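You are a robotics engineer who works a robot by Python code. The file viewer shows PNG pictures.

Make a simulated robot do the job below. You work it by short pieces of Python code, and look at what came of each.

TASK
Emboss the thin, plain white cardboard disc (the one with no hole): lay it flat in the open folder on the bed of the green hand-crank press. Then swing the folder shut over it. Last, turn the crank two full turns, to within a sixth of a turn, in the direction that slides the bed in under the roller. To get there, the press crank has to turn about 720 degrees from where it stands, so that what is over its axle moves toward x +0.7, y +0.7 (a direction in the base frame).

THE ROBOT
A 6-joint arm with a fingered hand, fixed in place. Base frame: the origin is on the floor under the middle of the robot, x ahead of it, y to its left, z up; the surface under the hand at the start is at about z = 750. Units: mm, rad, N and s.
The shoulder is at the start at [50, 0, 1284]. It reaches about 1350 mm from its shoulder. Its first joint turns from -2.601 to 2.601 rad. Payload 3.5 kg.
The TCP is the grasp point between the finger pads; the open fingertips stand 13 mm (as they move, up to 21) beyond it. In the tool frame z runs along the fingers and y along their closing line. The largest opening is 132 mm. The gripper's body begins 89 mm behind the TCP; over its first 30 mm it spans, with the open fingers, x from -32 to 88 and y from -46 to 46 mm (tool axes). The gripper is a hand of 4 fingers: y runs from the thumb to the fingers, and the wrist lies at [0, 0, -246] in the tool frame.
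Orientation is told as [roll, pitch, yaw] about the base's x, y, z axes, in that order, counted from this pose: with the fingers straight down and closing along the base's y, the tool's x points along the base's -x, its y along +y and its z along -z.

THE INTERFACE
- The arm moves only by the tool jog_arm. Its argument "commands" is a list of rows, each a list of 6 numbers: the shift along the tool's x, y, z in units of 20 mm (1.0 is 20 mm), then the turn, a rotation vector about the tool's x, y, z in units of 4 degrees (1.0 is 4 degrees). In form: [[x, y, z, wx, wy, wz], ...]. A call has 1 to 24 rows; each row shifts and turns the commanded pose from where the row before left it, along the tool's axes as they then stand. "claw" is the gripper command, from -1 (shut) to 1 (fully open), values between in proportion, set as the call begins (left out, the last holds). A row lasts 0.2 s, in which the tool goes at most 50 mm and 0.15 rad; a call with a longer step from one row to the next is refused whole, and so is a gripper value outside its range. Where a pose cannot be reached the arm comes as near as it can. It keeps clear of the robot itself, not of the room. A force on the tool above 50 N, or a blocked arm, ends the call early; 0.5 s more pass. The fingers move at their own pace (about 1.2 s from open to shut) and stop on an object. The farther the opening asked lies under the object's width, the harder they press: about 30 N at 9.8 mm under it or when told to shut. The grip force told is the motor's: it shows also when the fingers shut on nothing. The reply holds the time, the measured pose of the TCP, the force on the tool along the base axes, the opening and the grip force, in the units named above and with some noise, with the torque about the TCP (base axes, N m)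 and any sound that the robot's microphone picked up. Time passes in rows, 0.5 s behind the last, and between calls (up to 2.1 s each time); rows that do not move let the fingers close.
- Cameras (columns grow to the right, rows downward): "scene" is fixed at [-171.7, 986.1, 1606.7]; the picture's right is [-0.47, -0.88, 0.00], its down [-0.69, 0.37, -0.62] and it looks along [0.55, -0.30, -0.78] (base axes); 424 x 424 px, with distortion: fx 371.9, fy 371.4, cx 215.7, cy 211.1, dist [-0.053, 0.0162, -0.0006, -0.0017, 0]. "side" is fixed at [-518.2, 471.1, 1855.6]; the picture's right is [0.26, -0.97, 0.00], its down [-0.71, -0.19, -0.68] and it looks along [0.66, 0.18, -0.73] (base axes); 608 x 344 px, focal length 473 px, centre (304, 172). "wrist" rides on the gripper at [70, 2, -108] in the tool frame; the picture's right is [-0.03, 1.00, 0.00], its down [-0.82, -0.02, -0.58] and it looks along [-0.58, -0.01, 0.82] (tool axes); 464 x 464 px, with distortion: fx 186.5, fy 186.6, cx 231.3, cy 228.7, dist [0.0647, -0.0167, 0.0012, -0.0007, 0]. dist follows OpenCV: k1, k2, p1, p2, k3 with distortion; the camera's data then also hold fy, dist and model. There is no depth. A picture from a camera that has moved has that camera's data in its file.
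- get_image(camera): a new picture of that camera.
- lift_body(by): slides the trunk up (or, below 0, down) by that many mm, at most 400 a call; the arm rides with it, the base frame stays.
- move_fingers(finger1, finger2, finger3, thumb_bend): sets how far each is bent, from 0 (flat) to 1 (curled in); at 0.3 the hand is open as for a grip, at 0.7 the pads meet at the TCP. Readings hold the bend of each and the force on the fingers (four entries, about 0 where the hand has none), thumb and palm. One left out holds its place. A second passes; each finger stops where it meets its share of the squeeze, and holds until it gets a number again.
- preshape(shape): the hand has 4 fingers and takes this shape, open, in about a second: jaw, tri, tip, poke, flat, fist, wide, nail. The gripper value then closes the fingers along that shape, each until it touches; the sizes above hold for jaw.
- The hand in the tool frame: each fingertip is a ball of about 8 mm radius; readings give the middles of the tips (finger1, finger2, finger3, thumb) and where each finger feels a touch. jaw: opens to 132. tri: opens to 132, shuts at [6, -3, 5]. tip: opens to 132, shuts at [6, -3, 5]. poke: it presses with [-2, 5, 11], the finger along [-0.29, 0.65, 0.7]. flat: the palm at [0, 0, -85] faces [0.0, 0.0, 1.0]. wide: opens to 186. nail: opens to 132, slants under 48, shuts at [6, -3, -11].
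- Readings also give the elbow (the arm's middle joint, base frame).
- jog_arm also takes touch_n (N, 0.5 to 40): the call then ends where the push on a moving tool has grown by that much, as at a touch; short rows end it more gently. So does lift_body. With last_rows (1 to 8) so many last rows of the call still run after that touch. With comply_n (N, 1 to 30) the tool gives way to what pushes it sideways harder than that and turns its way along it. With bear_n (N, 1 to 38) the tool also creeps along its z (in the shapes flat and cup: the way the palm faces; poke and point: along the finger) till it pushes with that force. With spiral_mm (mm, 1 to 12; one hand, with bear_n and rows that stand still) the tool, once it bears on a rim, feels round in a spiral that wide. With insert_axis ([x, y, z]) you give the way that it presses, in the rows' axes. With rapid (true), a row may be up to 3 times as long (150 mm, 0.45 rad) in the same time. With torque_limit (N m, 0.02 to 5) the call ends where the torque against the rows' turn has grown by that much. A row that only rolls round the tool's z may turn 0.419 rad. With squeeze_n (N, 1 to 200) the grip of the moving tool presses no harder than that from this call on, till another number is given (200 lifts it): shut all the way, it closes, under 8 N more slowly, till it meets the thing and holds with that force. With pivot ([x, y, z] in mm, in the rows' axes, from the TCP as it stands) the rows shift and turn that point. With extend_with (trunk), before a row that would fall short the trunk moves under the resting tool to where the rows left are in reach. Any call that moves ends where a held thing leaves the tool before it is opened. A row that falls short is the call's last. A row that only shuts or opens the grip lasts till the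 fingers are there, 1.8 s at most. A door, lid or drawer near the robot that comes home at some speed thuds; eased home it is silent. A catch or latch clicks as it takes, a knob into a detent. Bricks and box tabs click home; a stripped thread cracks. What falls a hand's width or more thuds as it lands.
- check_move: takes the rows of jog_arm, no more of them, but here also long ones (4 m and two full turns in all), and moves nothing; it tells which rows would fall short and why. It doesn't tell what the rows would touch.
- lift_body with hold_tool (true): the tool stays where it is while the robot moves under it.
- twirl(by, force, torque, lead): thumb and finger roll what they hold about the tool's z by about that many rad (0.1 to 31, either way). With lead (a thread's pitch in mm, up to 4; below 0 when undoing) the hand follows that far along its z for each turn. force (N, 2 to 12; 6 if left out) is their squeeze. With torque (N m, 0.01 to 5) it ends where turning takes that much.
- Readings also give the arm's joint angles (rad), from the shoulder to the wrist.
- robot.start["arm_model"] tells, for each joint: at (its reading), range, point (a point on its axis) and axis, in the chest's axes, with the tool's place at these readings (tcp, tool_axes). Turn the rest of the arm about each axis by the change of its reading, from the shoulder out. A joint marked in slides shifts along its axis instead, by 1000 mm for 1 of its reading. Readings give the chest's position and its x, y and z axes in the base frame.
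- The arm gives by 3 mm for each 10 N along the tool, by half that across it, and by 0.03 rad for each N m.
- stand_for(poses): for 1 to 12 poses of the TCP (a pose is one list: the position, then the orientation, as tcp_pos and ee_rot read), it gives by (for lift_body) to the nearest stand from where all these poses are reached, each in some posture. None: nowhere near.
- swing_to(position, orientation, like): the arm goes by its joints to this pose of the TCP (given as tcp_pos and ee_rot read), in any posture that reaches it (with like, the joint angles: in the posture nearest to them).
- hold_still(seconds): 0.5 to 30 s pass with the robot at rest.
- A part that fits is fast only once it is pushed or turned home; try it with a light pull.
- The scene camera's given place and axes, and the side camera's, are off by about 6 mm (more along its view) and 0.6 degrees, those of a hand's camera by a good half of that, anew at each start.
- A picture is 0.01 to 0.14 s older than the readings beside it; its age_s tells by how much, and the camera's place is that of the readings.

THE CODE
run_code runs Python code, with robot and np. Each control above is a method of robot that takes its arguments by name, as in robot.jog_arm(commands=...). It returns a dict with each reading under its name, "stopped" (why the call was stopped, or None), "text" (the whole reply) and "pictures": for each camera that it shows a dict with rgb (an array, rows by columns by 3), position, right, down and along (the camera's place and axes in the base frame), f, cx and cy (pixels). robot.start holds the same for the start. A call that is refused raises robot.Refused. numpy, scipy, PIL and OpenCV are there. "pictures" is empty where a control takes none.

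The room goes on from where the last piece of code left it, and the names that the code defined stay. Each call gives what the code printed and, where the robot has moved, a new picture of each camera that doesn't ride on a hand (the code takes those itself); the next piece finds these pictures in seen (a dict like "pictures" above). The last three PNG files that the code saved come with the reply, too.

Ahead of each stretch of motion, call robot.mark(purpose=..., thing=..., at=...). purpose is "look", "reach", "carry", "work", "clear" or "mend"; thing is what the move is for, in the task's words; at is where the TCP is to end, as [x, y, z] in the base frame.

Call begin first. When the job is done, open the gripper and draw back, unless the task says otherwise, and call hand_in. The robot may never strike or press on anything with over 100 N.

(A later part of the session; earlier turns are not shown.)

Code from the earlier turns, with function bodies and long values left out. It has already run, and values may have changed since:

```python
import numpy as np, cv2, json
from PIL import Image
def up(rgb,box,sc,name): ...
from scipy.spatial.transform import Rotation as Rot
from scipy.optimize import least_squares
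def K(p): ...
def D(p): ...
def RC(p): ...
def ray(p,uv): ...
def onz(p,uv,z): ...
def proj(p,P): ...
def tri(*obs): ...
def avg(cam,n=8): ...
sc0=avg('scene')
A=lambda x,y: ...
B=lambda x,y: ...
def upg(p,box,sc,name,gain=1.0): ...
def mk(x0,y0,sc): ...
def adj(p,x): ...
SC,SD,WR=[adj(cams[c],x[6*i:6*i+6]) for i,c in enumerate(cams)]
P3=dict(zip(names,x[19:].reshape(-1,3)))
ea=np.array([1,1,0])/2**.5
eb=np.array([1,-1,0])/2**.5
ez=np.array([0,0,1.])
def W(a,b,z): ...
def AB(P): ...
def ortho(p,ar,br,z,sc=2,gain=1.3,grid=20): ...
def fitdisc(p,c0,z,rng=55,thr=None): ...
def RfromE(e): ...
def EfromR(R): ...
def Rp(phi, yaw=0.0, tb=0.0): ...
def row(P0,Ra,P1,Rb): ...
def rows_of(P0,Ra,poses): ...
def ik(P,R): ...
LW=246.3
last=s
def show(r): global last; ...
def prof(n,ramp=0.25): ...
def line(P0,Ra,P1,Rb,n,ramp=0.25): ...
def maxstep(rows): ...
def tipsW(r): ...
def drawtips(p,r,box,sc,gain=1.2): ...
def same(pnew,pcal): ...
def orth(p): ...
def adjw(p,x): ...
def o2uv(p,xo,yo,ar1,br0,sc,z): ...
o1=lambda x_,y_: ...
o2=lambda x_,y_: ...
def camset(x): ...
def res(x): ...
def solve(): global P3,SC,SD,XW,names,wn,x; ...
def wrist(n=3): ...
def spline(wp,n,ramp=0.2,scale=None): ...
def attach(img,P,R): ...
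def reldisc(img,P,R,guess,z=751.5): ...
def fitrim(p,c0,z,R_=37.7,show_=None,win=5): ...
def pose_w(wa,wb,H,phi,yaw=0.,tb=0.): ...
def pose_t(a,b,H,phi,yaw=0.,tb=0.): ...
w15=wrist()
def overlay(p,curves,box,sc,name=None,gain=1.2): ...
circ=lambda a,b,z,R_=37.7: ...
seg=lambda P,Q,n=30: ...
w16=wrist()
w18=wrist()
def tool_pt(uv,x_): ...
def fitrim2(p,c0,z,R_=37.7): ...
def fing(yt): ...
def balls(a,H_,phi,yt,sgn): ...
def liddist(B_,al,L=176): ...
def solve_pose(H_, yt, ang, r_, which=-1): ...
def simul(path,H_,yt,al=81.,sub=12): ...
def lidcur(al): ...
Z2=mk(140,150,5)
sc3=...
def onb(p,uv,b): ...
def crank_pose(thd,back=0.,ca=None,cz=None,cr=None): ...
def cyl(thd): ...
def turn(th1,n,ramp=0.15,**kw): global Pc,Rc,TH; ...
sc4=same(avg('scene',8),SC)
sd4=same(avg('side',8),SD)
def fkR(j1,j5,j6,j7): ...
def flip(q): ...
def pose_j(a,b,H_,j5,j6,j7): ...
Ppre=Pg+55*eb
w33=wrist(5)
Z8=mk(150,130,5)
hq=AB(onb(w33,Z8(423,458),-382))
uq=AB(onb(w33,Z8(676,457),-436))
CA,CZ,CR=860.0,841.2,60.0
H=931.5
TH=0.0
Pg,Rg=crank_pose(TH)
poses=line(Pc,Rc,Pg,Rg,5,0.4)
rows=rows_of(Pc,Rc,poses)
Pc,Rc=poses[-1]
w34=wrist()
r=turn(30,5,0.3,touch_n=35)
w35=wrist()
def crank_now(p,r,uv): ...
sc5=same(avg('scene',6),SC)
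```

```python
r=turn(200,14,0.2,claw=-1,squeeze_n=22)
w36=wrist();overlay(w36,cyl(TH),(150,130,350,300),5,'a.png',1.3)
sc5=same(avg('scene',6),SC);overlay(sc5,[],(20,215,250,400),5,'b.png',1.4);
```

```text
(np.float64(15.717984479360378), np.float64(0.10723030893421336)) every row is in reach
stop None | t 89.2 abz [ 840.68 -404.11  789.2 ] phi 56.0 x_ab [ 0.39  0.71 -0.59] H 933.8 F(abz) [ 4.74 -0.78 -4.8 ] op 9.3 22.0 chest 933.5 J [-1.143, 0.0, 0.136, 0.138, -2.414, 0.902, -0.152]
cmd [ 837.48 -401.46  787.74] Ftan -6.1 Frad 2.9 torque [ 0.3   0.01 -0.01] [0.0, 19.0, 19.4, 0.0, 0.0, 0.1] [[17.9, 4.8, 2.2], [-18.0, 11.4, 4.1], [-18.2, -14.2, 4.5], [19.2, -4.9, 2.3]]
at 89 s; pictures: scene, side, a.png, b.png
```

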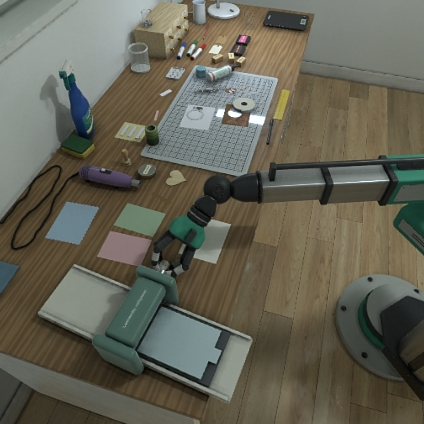

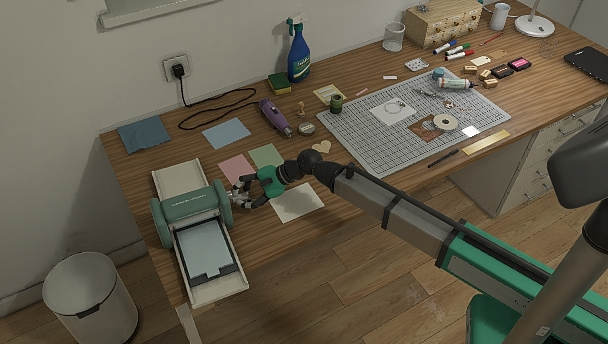

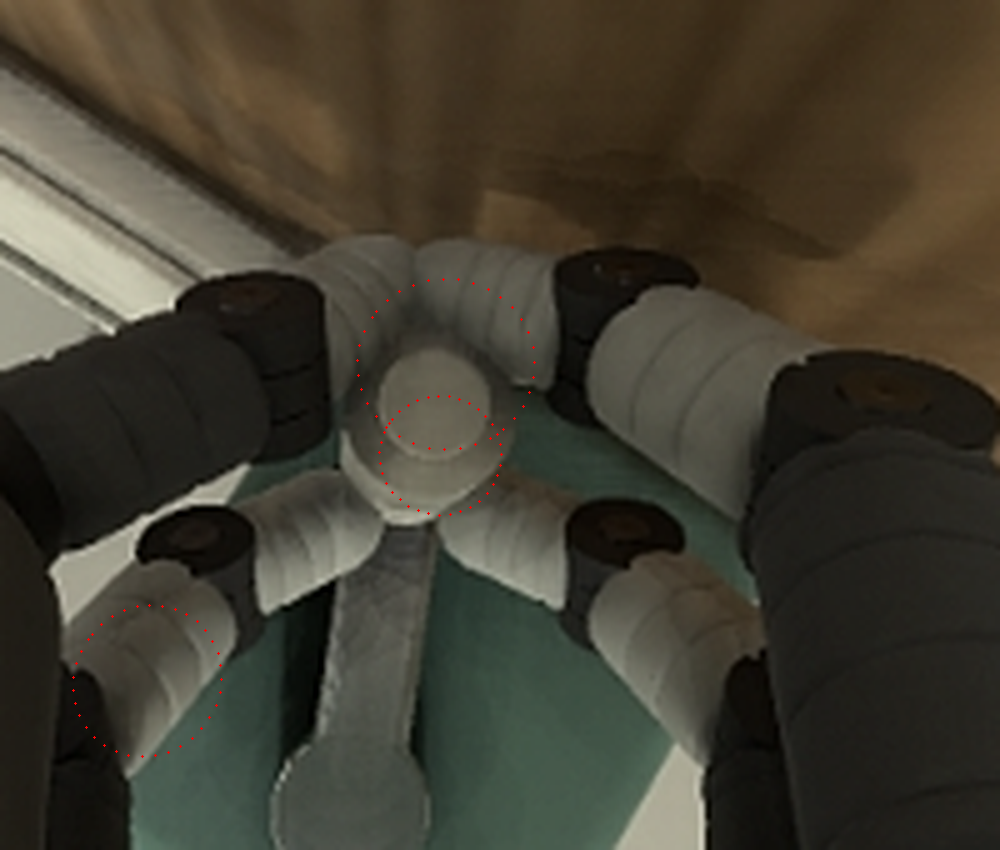

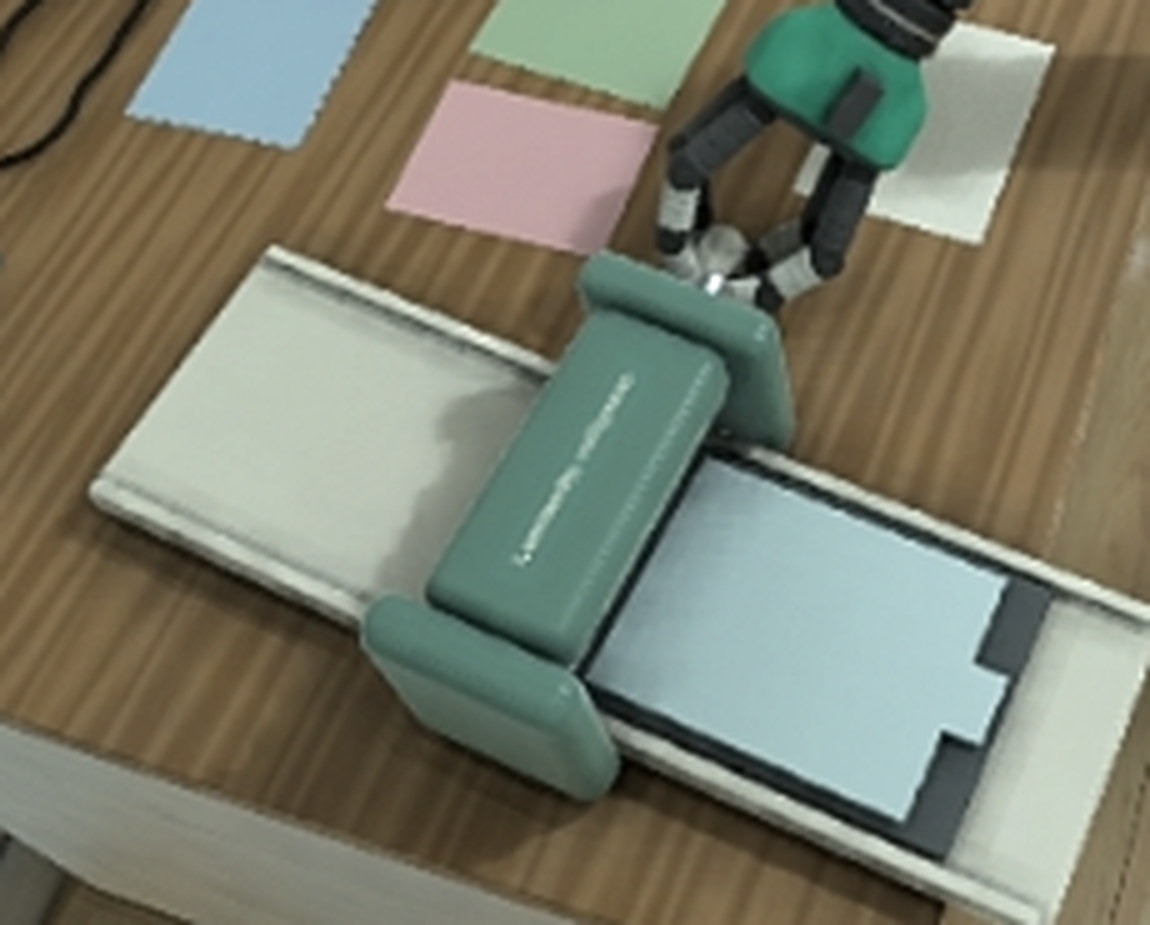

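```python
sd5=same(avg('side',8),SD);sc5=same(avg('scene',8),SC)
Image.fromarray(np.vstack([overlay(sc3,[],(15,255,265,410),5,None,1.4),overlay(sc5,[],(15,255,265,410),5,None,1.4)])).save('a.png')
Image.fromarray(np.hstack([overlay(sd4,[],(135,145,270,315),6,None,1.4),overlay(sd5,[],(135,145,270,315),6,None,1.4)])).save('b.png')
overlay(w36,[],(60,60,420,400),3,'c.png',1.5);print(last['text'])
```

```text
clock: 89.2
tcp_pos: [308.7, 880.2, 789.2]
ee_rot: [-0.759, -0.628, 2.861]
force: [2.8, 3.9, -4.8]
wrist_torque: [0.22, 0.21, -0.01]
opening: 9.3
gripper_force: 22.0
shape: jaw
bend: [0.72, 0.69, 0.67, 0.69]
finger forces: [0.0, 19.0, 19.4, 0.0, 0.0, 0.1]
fingertips: [[17.9, 4.8, 2.2], [-18.0, 11.4, 4.1], [-18.2, -14.2, 4.5], [19.2, -4.9, 2.3]]
touch: [-, [-15.1, 7.6, 10.7], [-14.7, -11.0, 11.1], -]
joint angles: [-1.143, 0.0, 0.136, 0.138, -2.414, 0.902, -0.152]
elbow: [318.5, 596.1, 931.6]
joints allow a turn about the tool's z of: [3.142, -2.793]
trunk travel left (down, up): [-597.0, 373.0]
chest position: [0.8, 0.0, 933.5]
chest axes: [[1.0, 0.0, -0.0004], [0.0, 1.0, -0.0011], [0.0004, 0.0011, 1.0]]
at 89 s; pictures: a.png, b.png, c.png
```

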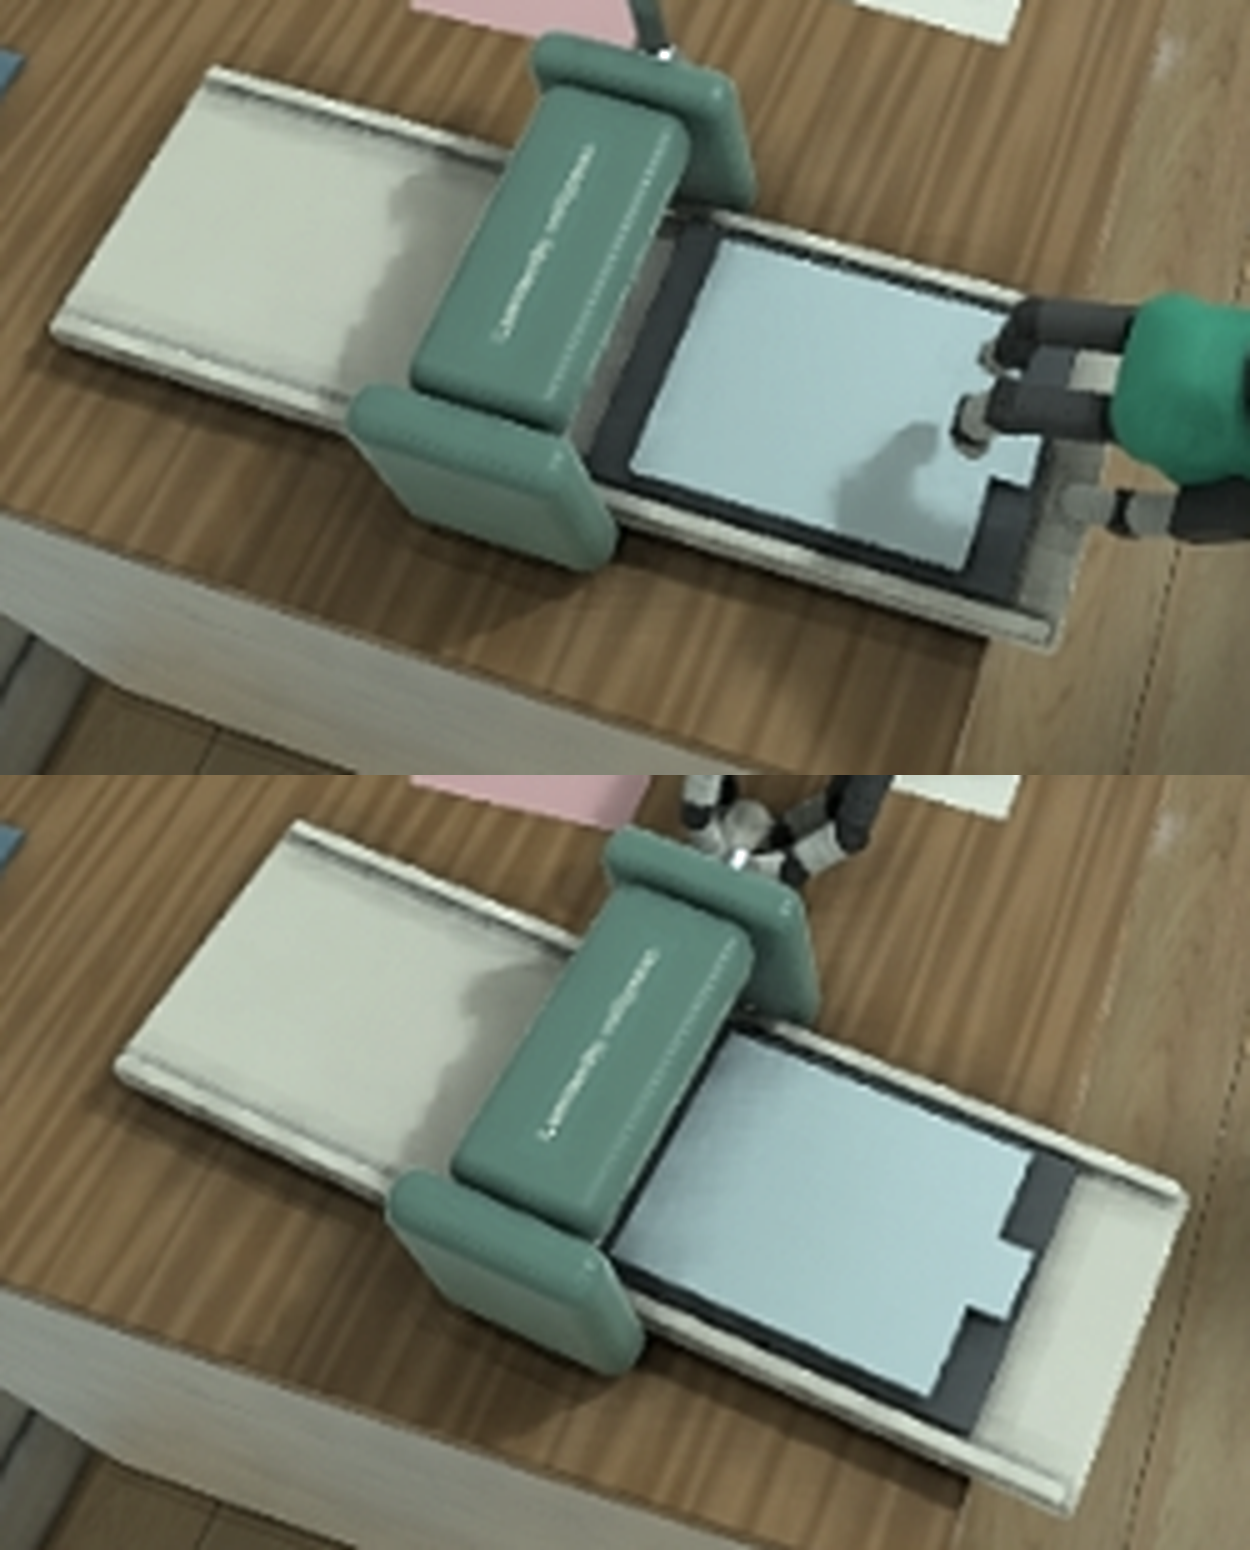

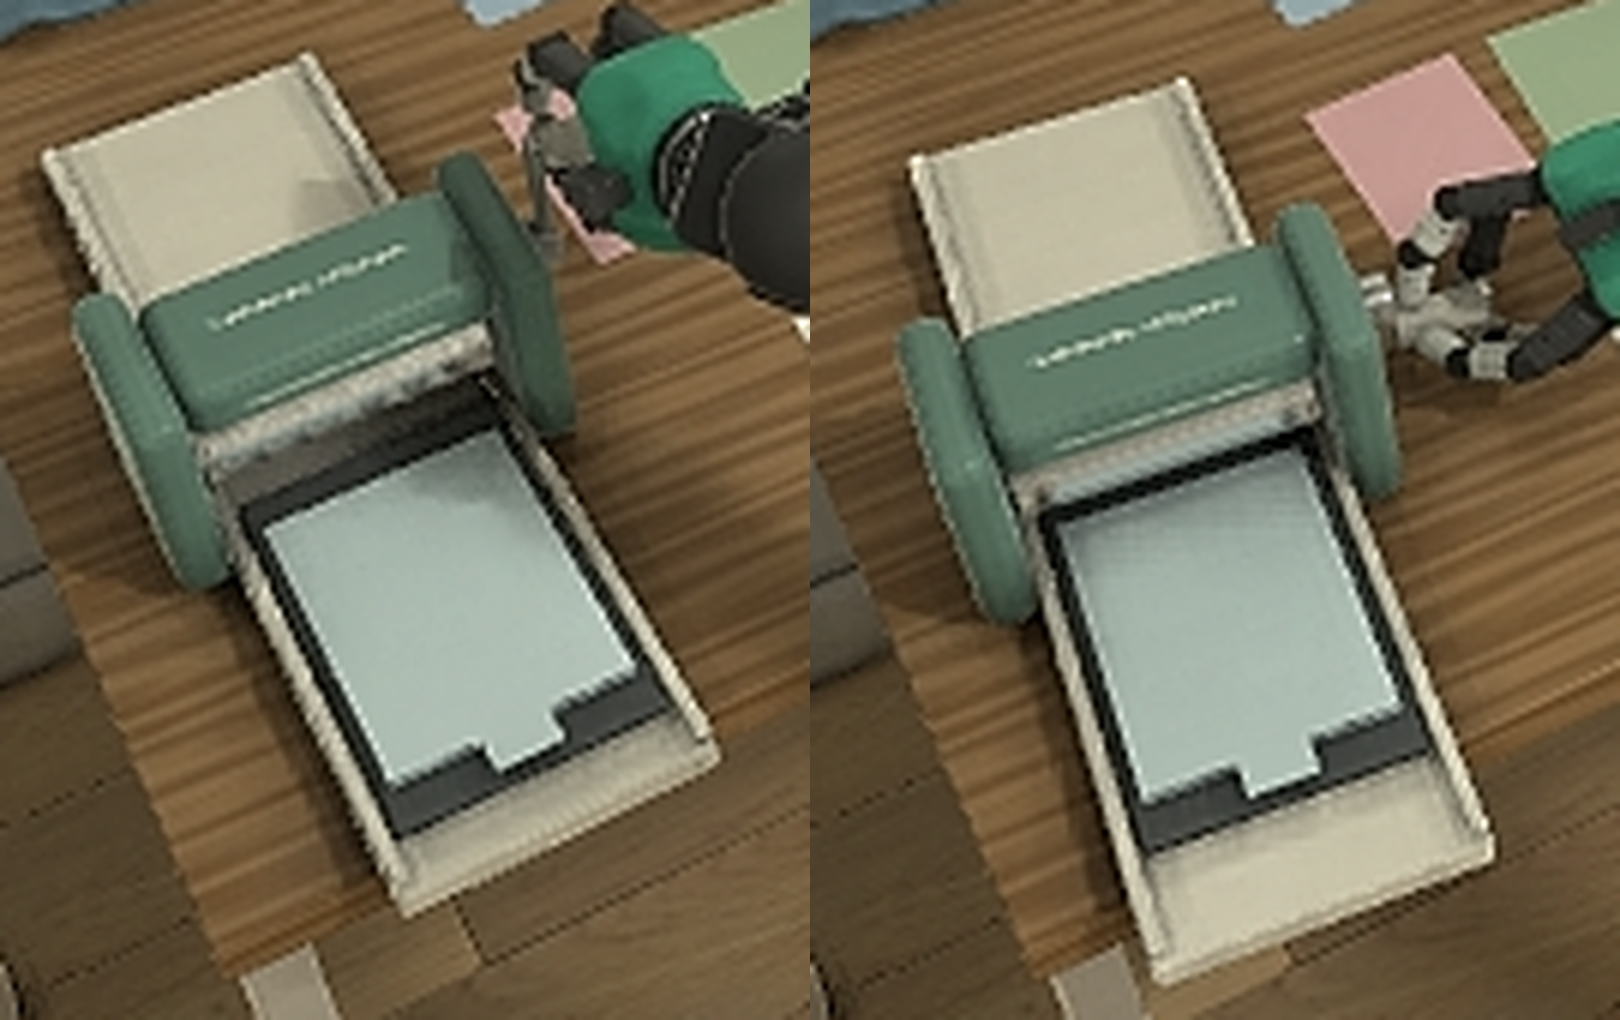

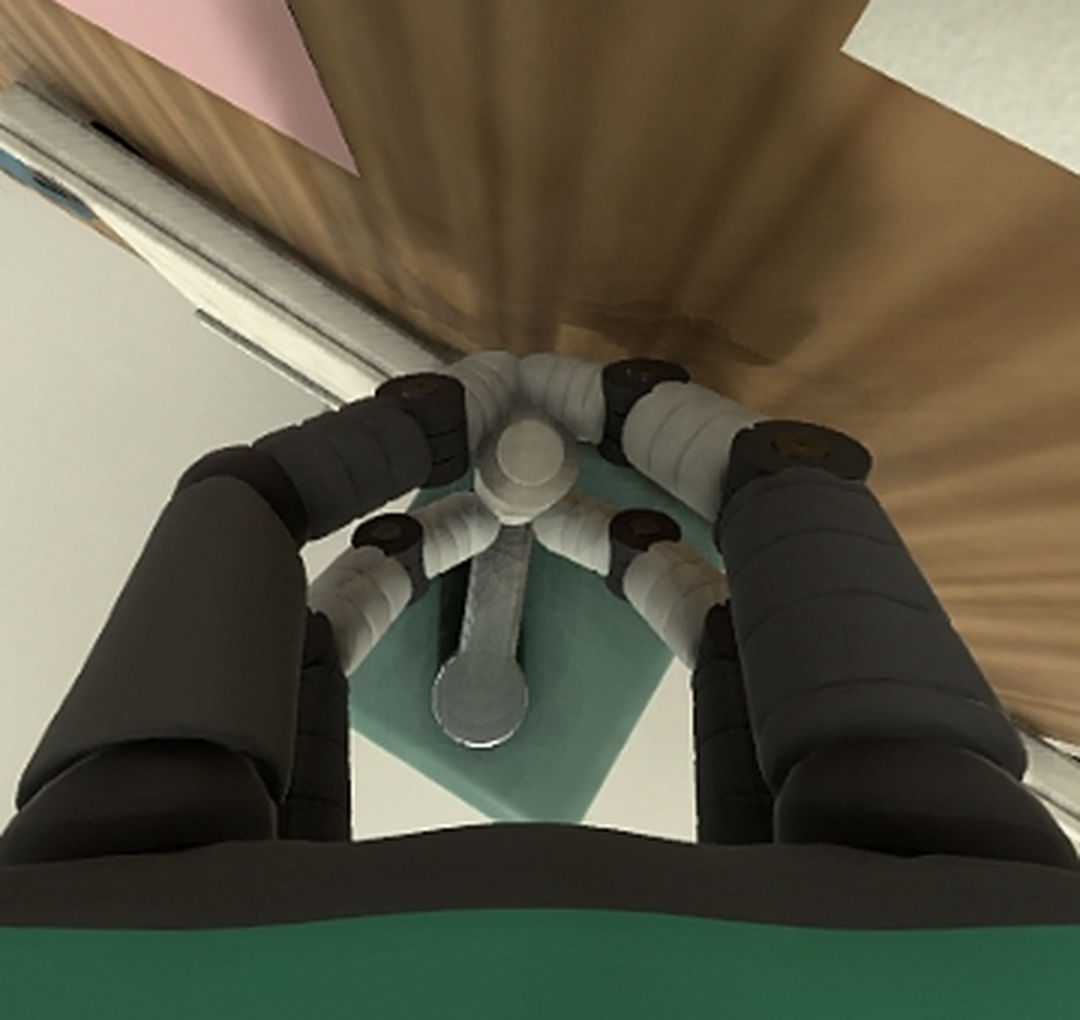

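```python
S5=mk(15,255,5);D6=mk(135,145,6)
ref={};new={}
feat={'farR':((213,67),(298,822-775),(307,55),(1184-810,77),782),'farL':((51,328),(115,1068-775),(43,155),(910-810,161),782),
      'trayL':((1054,648),(1073,1511-775),(404,912),(1163-810,981),770),'trayR':(None,(1190,1195-775),(718,756),(1492-810,855),770),
      'hl':((560,461),(595,1267-775),None,None,890),'hr':((716,92),(788,902-775),None,None,890),
      'txtL':((500,338),(545,1138-775),(212,325),(1032-810,364),893),'txtR':((590,148),(655,951-775),(405,247),(1237-810,300),893)}
def rigid(Aa,Bb):
    Aa=np.array(Aa)[:,:2];Bb=np.array(Bb)[:,:2];c=np.array([860,-549.])
    f=lambda u:((Aa-c)@np.array([[np.cos(u[2]),np.sin(u[2])],[-np.sin(u[2]),np.cos(u[2])]])+c+u[:2]-Bb).ravel()
    so=least_squares(f,[0,0,0],loss='soft_l1');return so.x,np.abs(so.fun).max()
Aa=[];Bb=[]
for k,(s0,s1,d0,d1,z_) in feat.items():
    if s0: Aa.append(AB(onz(SC,S5(*s0),z_)));Bb.append(AB(onz(SC,S5(*s1),z_)));print(k,'sc',Aa[-1],Bb[-1]-Aa[-1])
    if d0: Aa.append(AB(onz(SD,D6(*d0),z_)));Bb.append(AB(onz(SD,D6(*d1),z_)));print(k,'sd',Aa[-1],Bb[-1]-Aa[-1])
u,e=rigid(Aa,Bb);print('shift',u[:2],'turn (a toward b) deg',np.degrees(u[2]),e)
def press_axes(u):
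    pa=np.cos(u[2])*ea+np.sin(u[2])*eb;pb=-np.sin(u[2])*ea+np.cos(u[2])*eb;return W(860+u[0],-549+u[1],0),pa,pb
def onplane(p,uv,P0,n):
    o,d=ray(p,uv);return o+d*((P0-o)@n)/(d@n)
O,pa,pb=press_axes(u);C3=mk(60,60,3)
hub=onplane(w36,C3(480,697),O+113*pb,pb);he=onplane(w36,C3(530,453),O+167*pb,pb)
print('hub',AB(hub),'model',AB(O+113*pb),'hend',AB(he),'theta',np.degrees(np.arctan2((he-hub)@pa,he[2]-hub[2])),'r',np.hypot((he-hub)@pa,he[2]-hub[2]))
Pn=np.array(last['tcp_pos']);Rn=RfromE(last['ee_rot']);T0=Pn+5*Rn[:,2]
hc=he+pb*((T0-he)@pb);print('handle axis nearest to chuck centre',AB(hc),'offset',AB(hc-T0),'tool',Rn.T@(hc-Pn),'along',(hc-O)@pb)
for nm,uv in [('foldL0',(963,571)),('foldL1',(930,1396-775))]: print(nm,AB(onz(SC,S5(*uv),785)))
X_=onz(SC,S5(930,1396-775),785);print('bed travel',(X_-O)@pa-(AB(onz(SC,S5(963,571),785))[0]-860))
```

```text
farR sc [1099.16 -478.51  782.  ] [-36.19  23.3   -0.  ]
farR sd [1096.79 -479.81  782.  ] [-33.55  24.86   0.  ]
farL sc [1098.24 -624.89  782.  ] [-19.32  24.15  -0.  ]
farL sd [1095.83 -624.03  782.  ] [-18.92  24.15   0.  ]
trayL sc [ 611.28 -622.61  770.  ] [-16.95 -31.35   0.  ]
trayL sd [ 606.28 -623.77  770.  ] [-18.65 -29.9    0.  ]
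trayR sd [ 607.37 -476.87  770.  ] [-35.65 -34.56   0.  ]
hl sc [ 808.33 -639.17  890.  ] [-17.9   -7.09   0.  ]
hr sc [ 810.84 -470.12  890.  ] [-36.43  -7.17   0.  ]
txtL sc [ 851.36 -601.35  893.  ] [-21.8   -4.29   0.  ]
txtL sd [ 842.74 -598.2   893.  ] [-23.27  -3.65   0.  ]
txtR sc [ 851.61 -512.53  893.  ] [-31.99  -4.26   0.  ]
txtR sd [ 842.85 -507.69  893.  ] [-34.13  -3.34   0.  ]
shift [-27.73  -2.59] turn (a toward b) deg 6.459317440449481 3.473247868460703
hub [ 820.74 -439.17  841.09] model [ 819.56 -439.31    0.  ] hend [ 838.06 -382.87  789.52] theta 155.46241691448878 r 56.69377021357416
handle axis nearest to chuck centre [ 840.88 -407.84  789.52] offset [-1.78 -0.2   3.26] tool [-2.75 -0.34  2.53] along 141.86654762304224
foldL0 [ 656.53 -606.86  785.  ]
foldL1 [ 663.81 -630.41  785.  ]
bed travel 27.218420278259373
at 89 s; pictures: none, as the robot has not moved
```

```python
HPT=np.array([-2.75,-0.3,2.5])
def crank2(thd,u,cz=838.0,cr=60.7,along=143.0,da=0.6):
    O,pa,pb=press_axes(u);t=np.radians(thd)
    hp=O+pa*(da+cr*np.sin(t))+pb*along+ez*(cz+cr*np.cos(t))+1.5*eb
    def RR(phi): return Rp(phi,-np.degrees(u[2]))@Rot.from_rotvec([0,-np.radians(45),0]).as_matrix()
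    f=lambda ph:(hp-RR(ph[0])@(HPT+[0,0,LW]))[2]-H
    R=RR(least_squares(f,[40.],bounds=(-20,88)).x[0]);return hp-R@HPT,R
def run(poses,**kw):
    global Pc,Rc
    rows=rows_of(Pc,Rc,poses);ms=maxstep(rows);ck=robot.check_move(commands=rows)['text'].split('\n')[0];print(ms,ck)
    assert ck.startswith('every')
    r=show(robot.jog_arm(commands=rows,**kw));Pc,Rc=poses[-1]
    print('cmd',AB(Pc),'torque',AB(r['wrist_torque']),r['finger forces'],r['fingertips'])
    return r
U=u.copy();O,pa,pb=press_axes(U)
print('now cmd handle pt',AB(Pc+Rc@HPT),'circle',[AB(crank2(t,U)[0]+crank2(t,U)[1]@HPT) for t in (150,155,160,180)])
# start on the circle just ahead of the crank, blending the hand's yaw into the press's
poses=[]
ths=160+(215-160)*prof(8,0.3)
for i,t in enumerate(ths):
    k=min(1,(i+1)/4);Pq,Rq=crank2(t,U);hp=Pq+Rq@HPT
    f=lambda ph:(hp-Rp(ph[0],-np.degrees(U[2])*k)@Rot.from_rotvec([0,-np.radians(45),0]).as_matrix()@(HPT+[0,0,LW]))[2]-H
    R=Rp(least_squares(f,[50.]).x[0],-np.degrees(U[2])*k)@Rot.from_rotvec([0,-np.radians(45),0]).as_matrix()
    P=hp-R@HPT;poses.append((P,R))
    print(round(t),AB(hp),'lowest tip',min((P+R@np.array(q))[2]-8 for q in last['fingertips']).round(1),flip(ik(P,R)))
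```

```text
now cmd handle pt [ 837.63 -405.18  788.05] circle [array([ 846.93, -404.52,  785.43]), array([ 842.27, -405.05,  782.99]), array([ 837.41, -405.6 ,  780.96]), array([ 816.78, -407.93,  777.3 ])]
162 [ 835.39 -405.82  780.26] lowest tip 757.2 [ -1.14 757.23 931.5   -2.44   0.94  -0.07]
168 [ 829.23 -406.52  778.61] lowest tip 755.5 [ -1.15 750.78 931.5   -2.46   0.93  -0.02]
178 [ 819.1  -407.67  777.34] lowest tip 754.2 [ -1.16 740.36 931.5   -2.48   0.92   0.03]
188 [ 808.9  -408.82  777.82] lowest tip 754.7 [ -1.18 727.16 931.5   -2.51   0.89   0.07]
197 [ 798.94 -409.95  780.02] lowest tip 757.0 [ -1.19 714.89 931.5   -2.51   0.86   0.06]
207 [ 789.48 -411.02  783.87] lowest tip 761.0 [ -1.2  700.97 931.5   -2.52   0.83   0.04]
213 [ 783.95 -411.65  787.08] lowest tip 764.3 [ -1.2  691.88 931.5   -2.53   0.8    0.03]
215 [ 782.18 -411.85  788.28] lowest tip 765.5 [ -1.21 688.84 931.5   -2.53   0.79   0.02]
at 89 s; pictures: none, as the robot has not moved
```

```python
robot.mark(purpose='mend',thing='press crank',at=[float(v) for v in poses[-1][0]])
r=run(poses)
# press pose by image registration of its rigid top parts in the scene picture
def presspose(p,u0,verbose=True):
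    Q=[];
    for (a0,a1,b0,b1,z_) in [(795,925,-650,-452,890),(975,1112,-637,-466,782),(596,628,-637,-462,772)]:
        aa,bb=np.meshgrid(np.arange(a0,a1,2.),np.arange(b0,b1,2.));Q.append(np.c_[aa.ravel(),bb.ravel(),np.full(aa.size,z_)])
    Q=np.vstack(Q[1:] )
    def samp(img,u_,sg):
        O_,pa_,pb_=press_axes(u_);P=O_+np.outer(Q[:,0]-860,pa_)+np.outer(Q[:,1]+549,pb_)+np.outer(Q[:,2],ez)
        uv=proj(SC,P).astype(np.float32);return map_coordinates(img,[uv[:,1],uv[:,0]],order=1,mode='nearest')
    u_=np.array(u0,float)
    for sg in (3,1.5,0.8):
        g0=cv2.GaussianBlur(sc0['rgb'][...,2].astype(np.float32),(0,0),sg);g1=cv2.GaussianBlur(p['rgb'][...,2].astype(np.float32),(0,0),sg)
        t0=samp(g0,[0,0,0],sg)
        u_=least_squares(lambda v:samp(g1,[v[0],v[1],v[2]/200],sg)-t0,[u_[0],u_[1],u_[2]*200],loss='cauchy',f_scale=8,diff_step=None,x_scale=1).x/[1,1,200]
    if verbose: print('press shift %.1f %.1f turn %.2f'%(u_[0],u_[1],np.degrees(u_[2])))
    return u_
from scipy.ndimage import map_coordinates
presspose(sc5,U)
sc6=same(avg('scene',6),SC);U6=presspose(sc6,U)
w37=wrist();overlay(w37,[],(110,110,370,350),4,'a.png',1.4);overlay(sc6,[],(15,215,265,410),5,'b.png',1.4);
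```

```text
(np.float64(10.378425064191605), np.float64(0.08897327382008427)) every row is in reach
stop None | t 91.1 abz [ 783.19 -409.7   786.2 ] phi 50.8 x_ab [ 0.31  0.74 -0.59] H 929.0 F(abz) [ 4.03  1.2  -4.4 ] op 9.2 21.9 chest 930.7 J [-1.204, 0.0, 0.105, 0.106, -2.52, 0.792, 0.023]
cmd [ 781.62 -408.18  787.96] torque [ 0.48 -0.24  0.23] [18.2, 22.4, 18.0, 0.0, 20.7, 0.0] [[19.0, 4.2, 1.2], [-17.8, 10.2, 3.7], [-18.1, -13.2, 4.5], [19.7, -7.4, 2.6]]
press shift -25.6 -4.2 turn 6.85
press shift -37.9 -2.6 turn 10.35
at 91 s; pictures: scene, side, a.png, b.png
```

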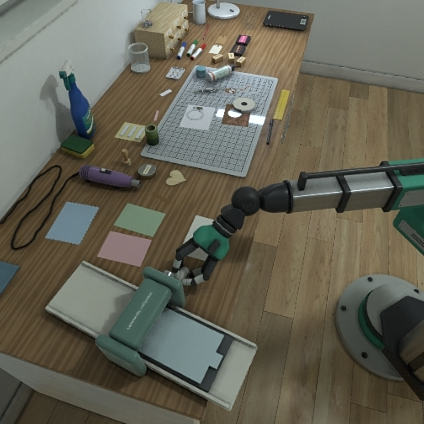

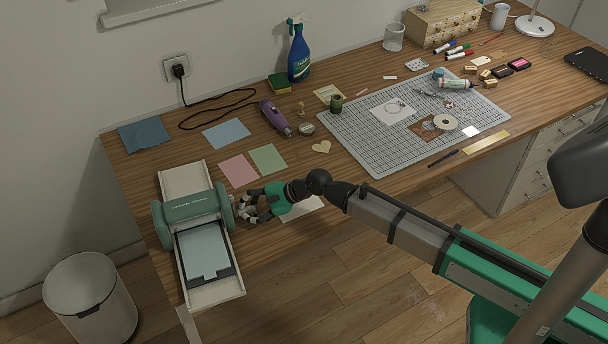

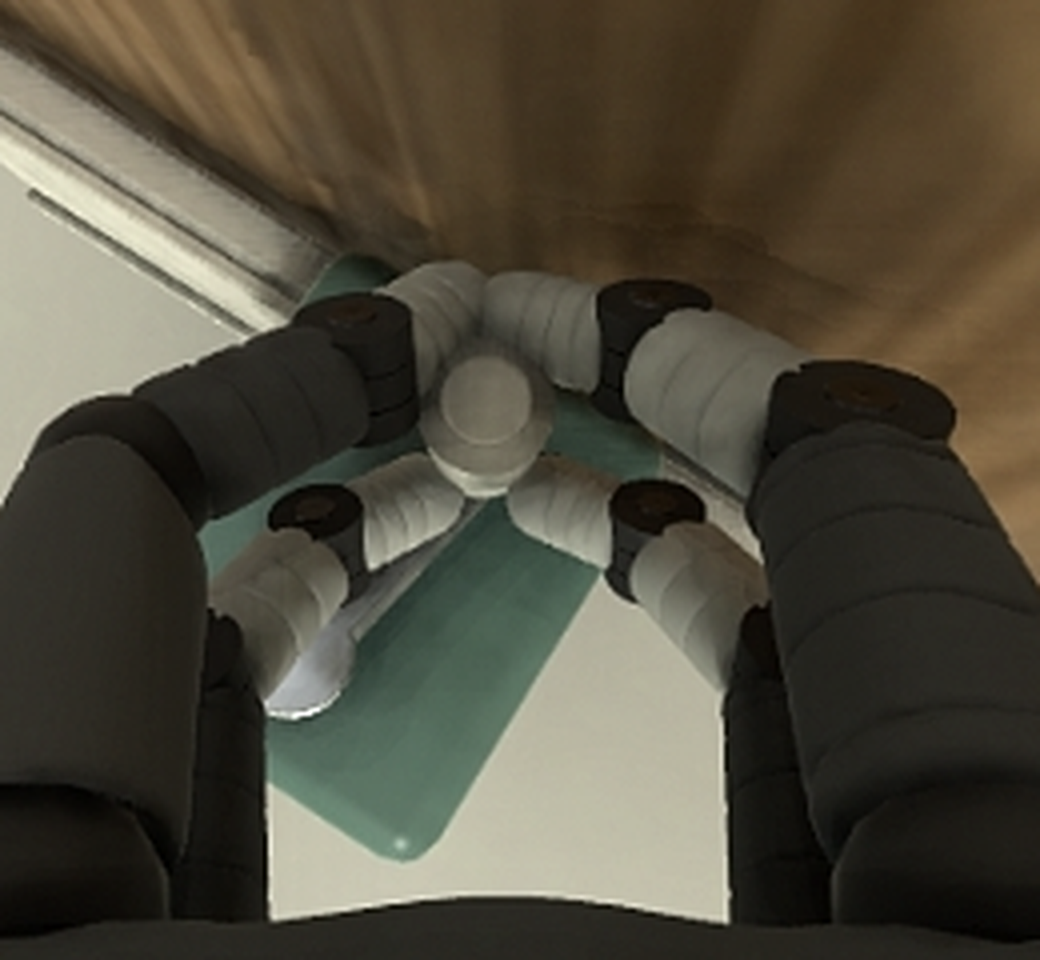

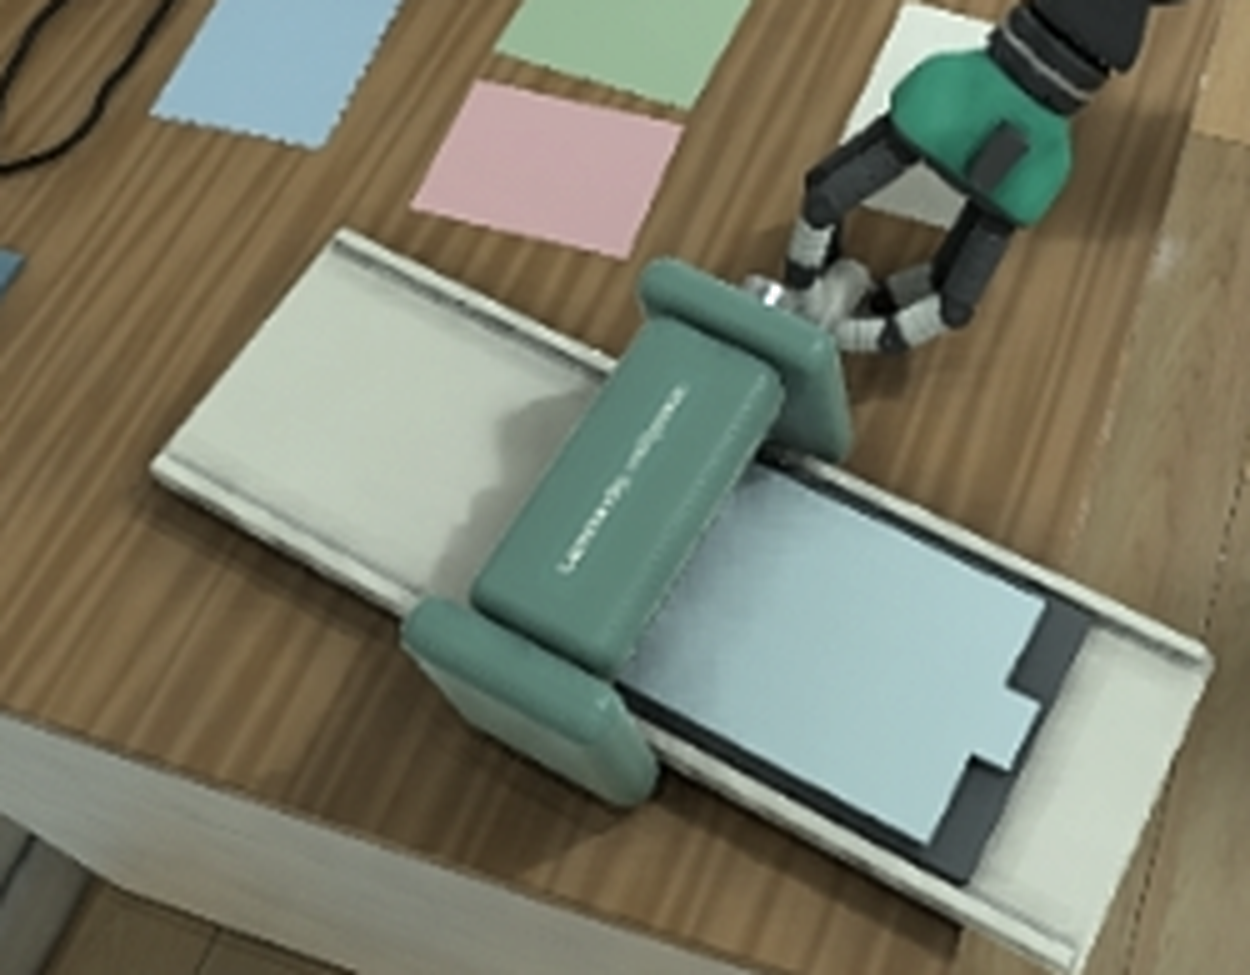

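```python
overlay(w16,[],(215,165,255,345),6,'a.png',1.6)
Image.fromarray(np.hstack([overlay(w16,[],(215,165,255,345),6,None,1.6),overlay(w18,[],(215,165,255,345),6,None,1.6),overlay(w15,[],(225,165,275,345),6,None,1.6)])).save('a.png')
overlay(w37,[],(0,0,464,464),2,'b.png',1.6)
for nm,uv in [('f1',Z2(463,283)),('f1b',Z2(463,312)),('f2',Z2(472,688)),('f2b',Z2(474,755)),('f3',Z2(478,898)),('f3b',Z2(480,922))]:
    print(nm,[AB(onb(w16,uv,b)) for b in (-480,-620)])
print('far foot',[AB(onplane(w36,C3(*q),O+70*pb,pb)) for q in ((92,122),(135,150))])
O6,pa6,pb6=press_axes(U6);C4=mk(110,110,4)
hub=onplane(w37,C4(300,657),O6+113*pb6,pb6);he=onplane(w37,C4(486,401),O6+167*pb6,pb6)
print('hub',AB(hub),'model',AB(O6+113*pb6),'hend',AB(he),'theta',np.degrees(np.arctan2((he-hub)@pa6,he[2]-hub[2]))%360,'r',np.hypot((he-hub)@pa6,he[2]-hub[2]))
X_=onz(SC,mk(15,215,5)(925,843),785);print('bed travel',(X_-O6)@pa6-(656.53-860))
sd6=same(avg('side',8),SD);overlay(sd6,[],(140,150,270,320),7,'c.png',1.5);
```

```text
f1 [array([ 872.05, -480.  ,  753.55]), array([1133.61, -620.  ,  753.27])]
f1b [array([ 844.9 , -480.  ,  753.87]), array([1088.21, -620.  ,  753.8 ])]
f2 [array([ 643.86, -480.  ,  753.8 ]), array([ 751.97, -620.  ,  753.69])]
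f2b [array([ 623.99, -480.  ,  753.69]), array([ 718.75, -620.  ,  753.51])]
f3 [array([ 589.61, -480.  ,  753.56]), array([ 661.25, -620.  ,  753.29])]
f3b [array([ 584.69, -480.  ,  753.26]), array([ 653.02, -620.  ,  752.78])]
far foot [array([1042.74, -457.31,  754.48]), array([1025.81, -459.23,  754.3 ])]
hub [ 797.63 -441.17  844.32] model [ 801.81 -440.41    0.  ] hend [ 780.31 -389.44  789.98] theta 188.10595052503902 r 54.88714101374883
bed travel 31.267746985303745
at 91 s; pictures: a.png, b.png, c.png
```

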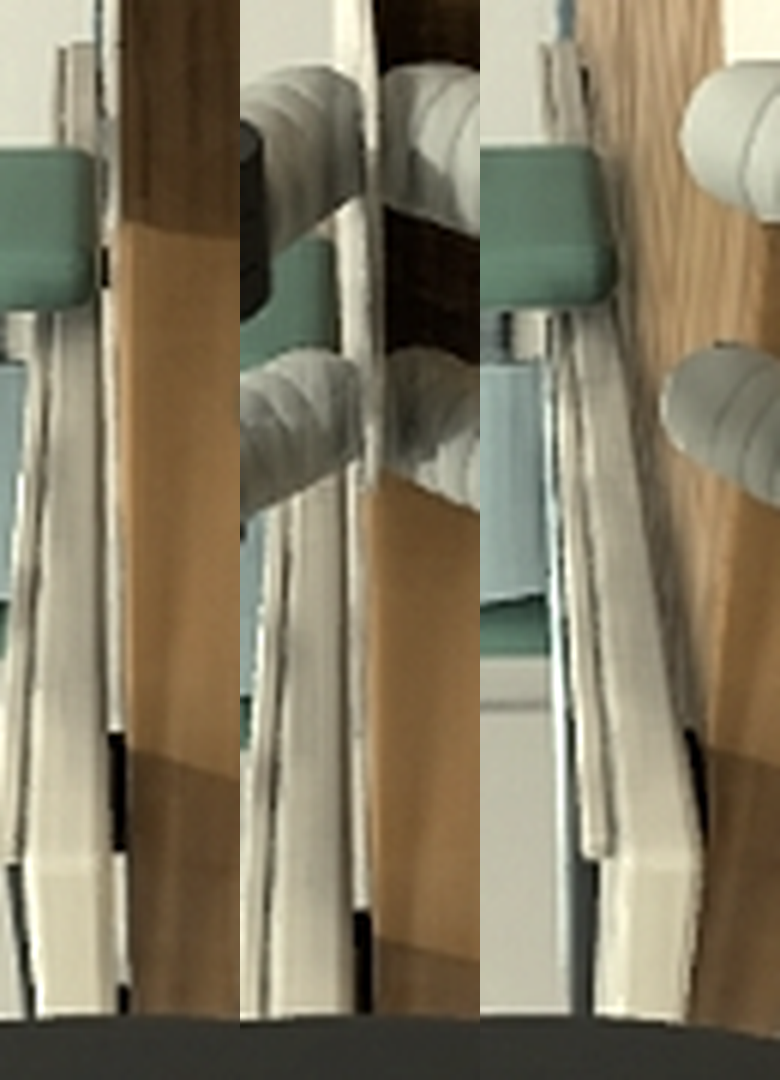

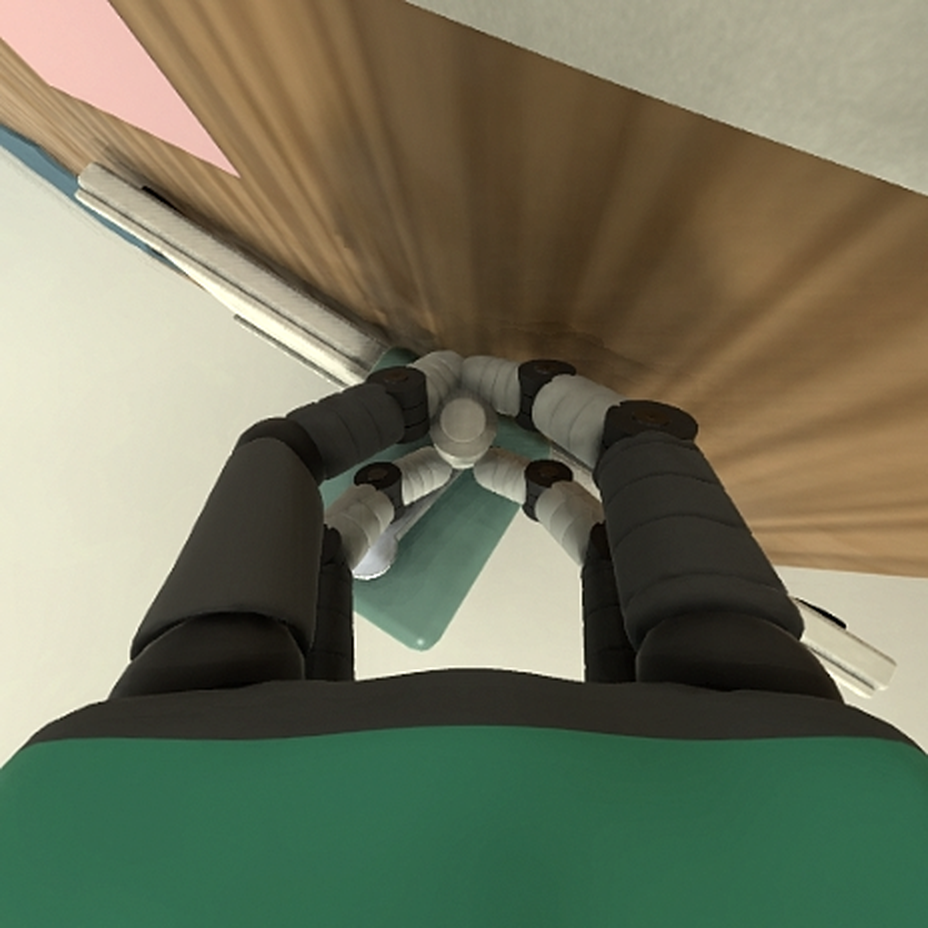

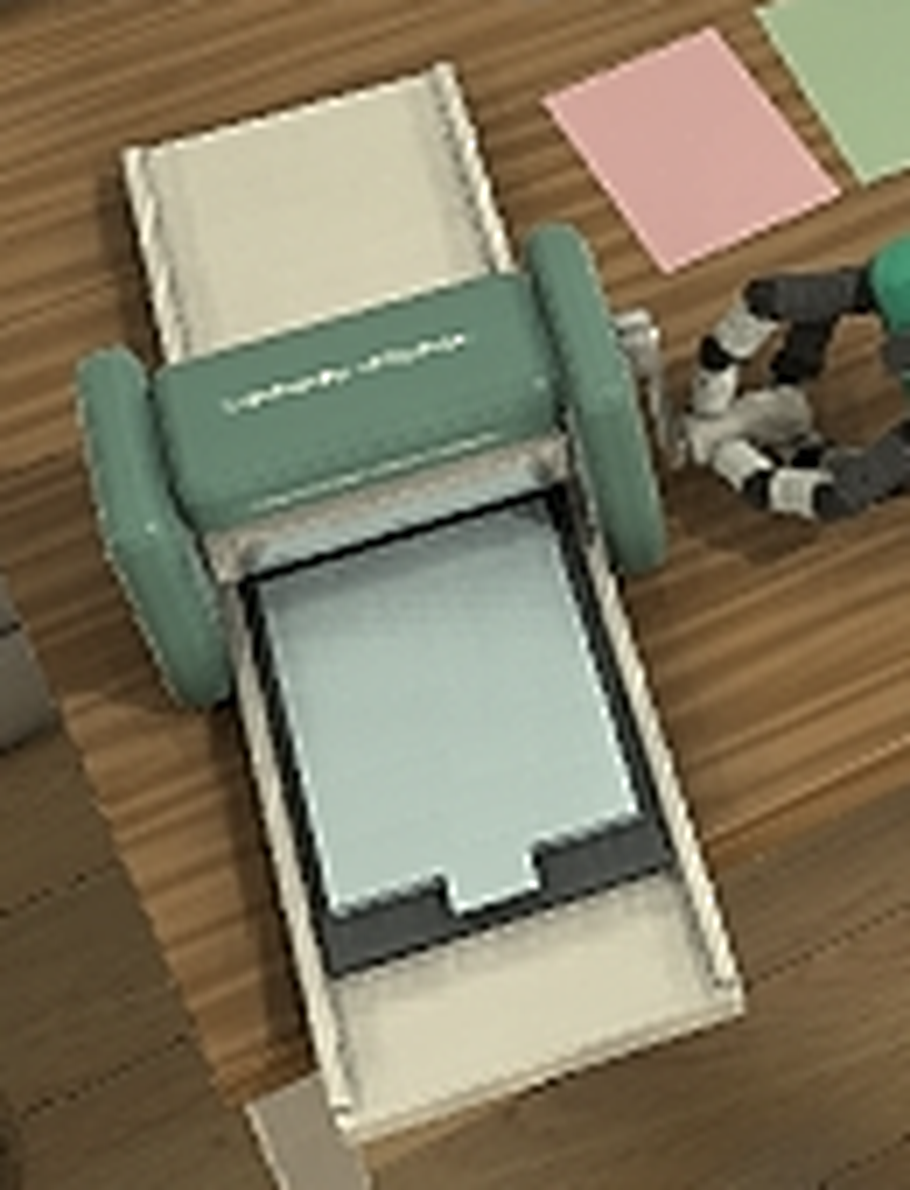

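```python
w37=wrist(8)
Image.fromarray(np.hstack([overlay(w37,[],(385,270,464,360),8,None,1.5),overlay(w37,[],(25,65,115,155),8,None,1.8)])).save('a.png')
Image.fromarray(np.hstack([overlay(w36,[],(385,270,464,360),8,None,1.5),overlay(w36,[],(55,75,145,165),8,None,1.8)])).save('b.png')
for nm,uv in [('near foot a',(804/2,598/2)),('near foot b',(846/2,624/2)),('far foot a',(145/2,186/2)),('far foot b',(181/2,208/2))]:
    for al in (55,66):
        X_=onplane(w37,uv,O6+al*pb6,pb6);print(nm,al,AB(X_),'press a',round((X_-O6)@pa6,1))
for uv in [(780/2,566/2),(927/2,577/2)]: print('desk edge',AB(onz(w37,uv,750.4)))
print('pink',AB(onz(w37,(239/2,177/2),750.6)),AB(P3['pink3']))
```

```text
near foot a 55 [ 602.16 -535.85  747.26] press a -213.6
near foot a 66 [ 609.79 -523.27  750.54] press a -203.8
near foot b 55 [ 577.87 -540.29  747.02] press a -238.2
near foot b 66 [ 586.74 -527.48  750.31] press a -227.2
far foot a 55 [1038.8  -456.07  752.67] press a 230.3
far foot a 66 [1024.17 -447.56  755.67] press a 217.5
far foot b 55 [1014.86 -460.44  751.97] press a 206.0
far foot b 66 [1001.46 -451.71  755.01] press a 194.4
desk edge [ 640.79 -494.49  750.4 ]
desk edge [ 642.28 -429.18  750.4 ]
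pink [ 911.25 -400.67  750.6 ] [ 909.21 -396.71  750.57]
at 91 s; pictures: a.png, b.png
```

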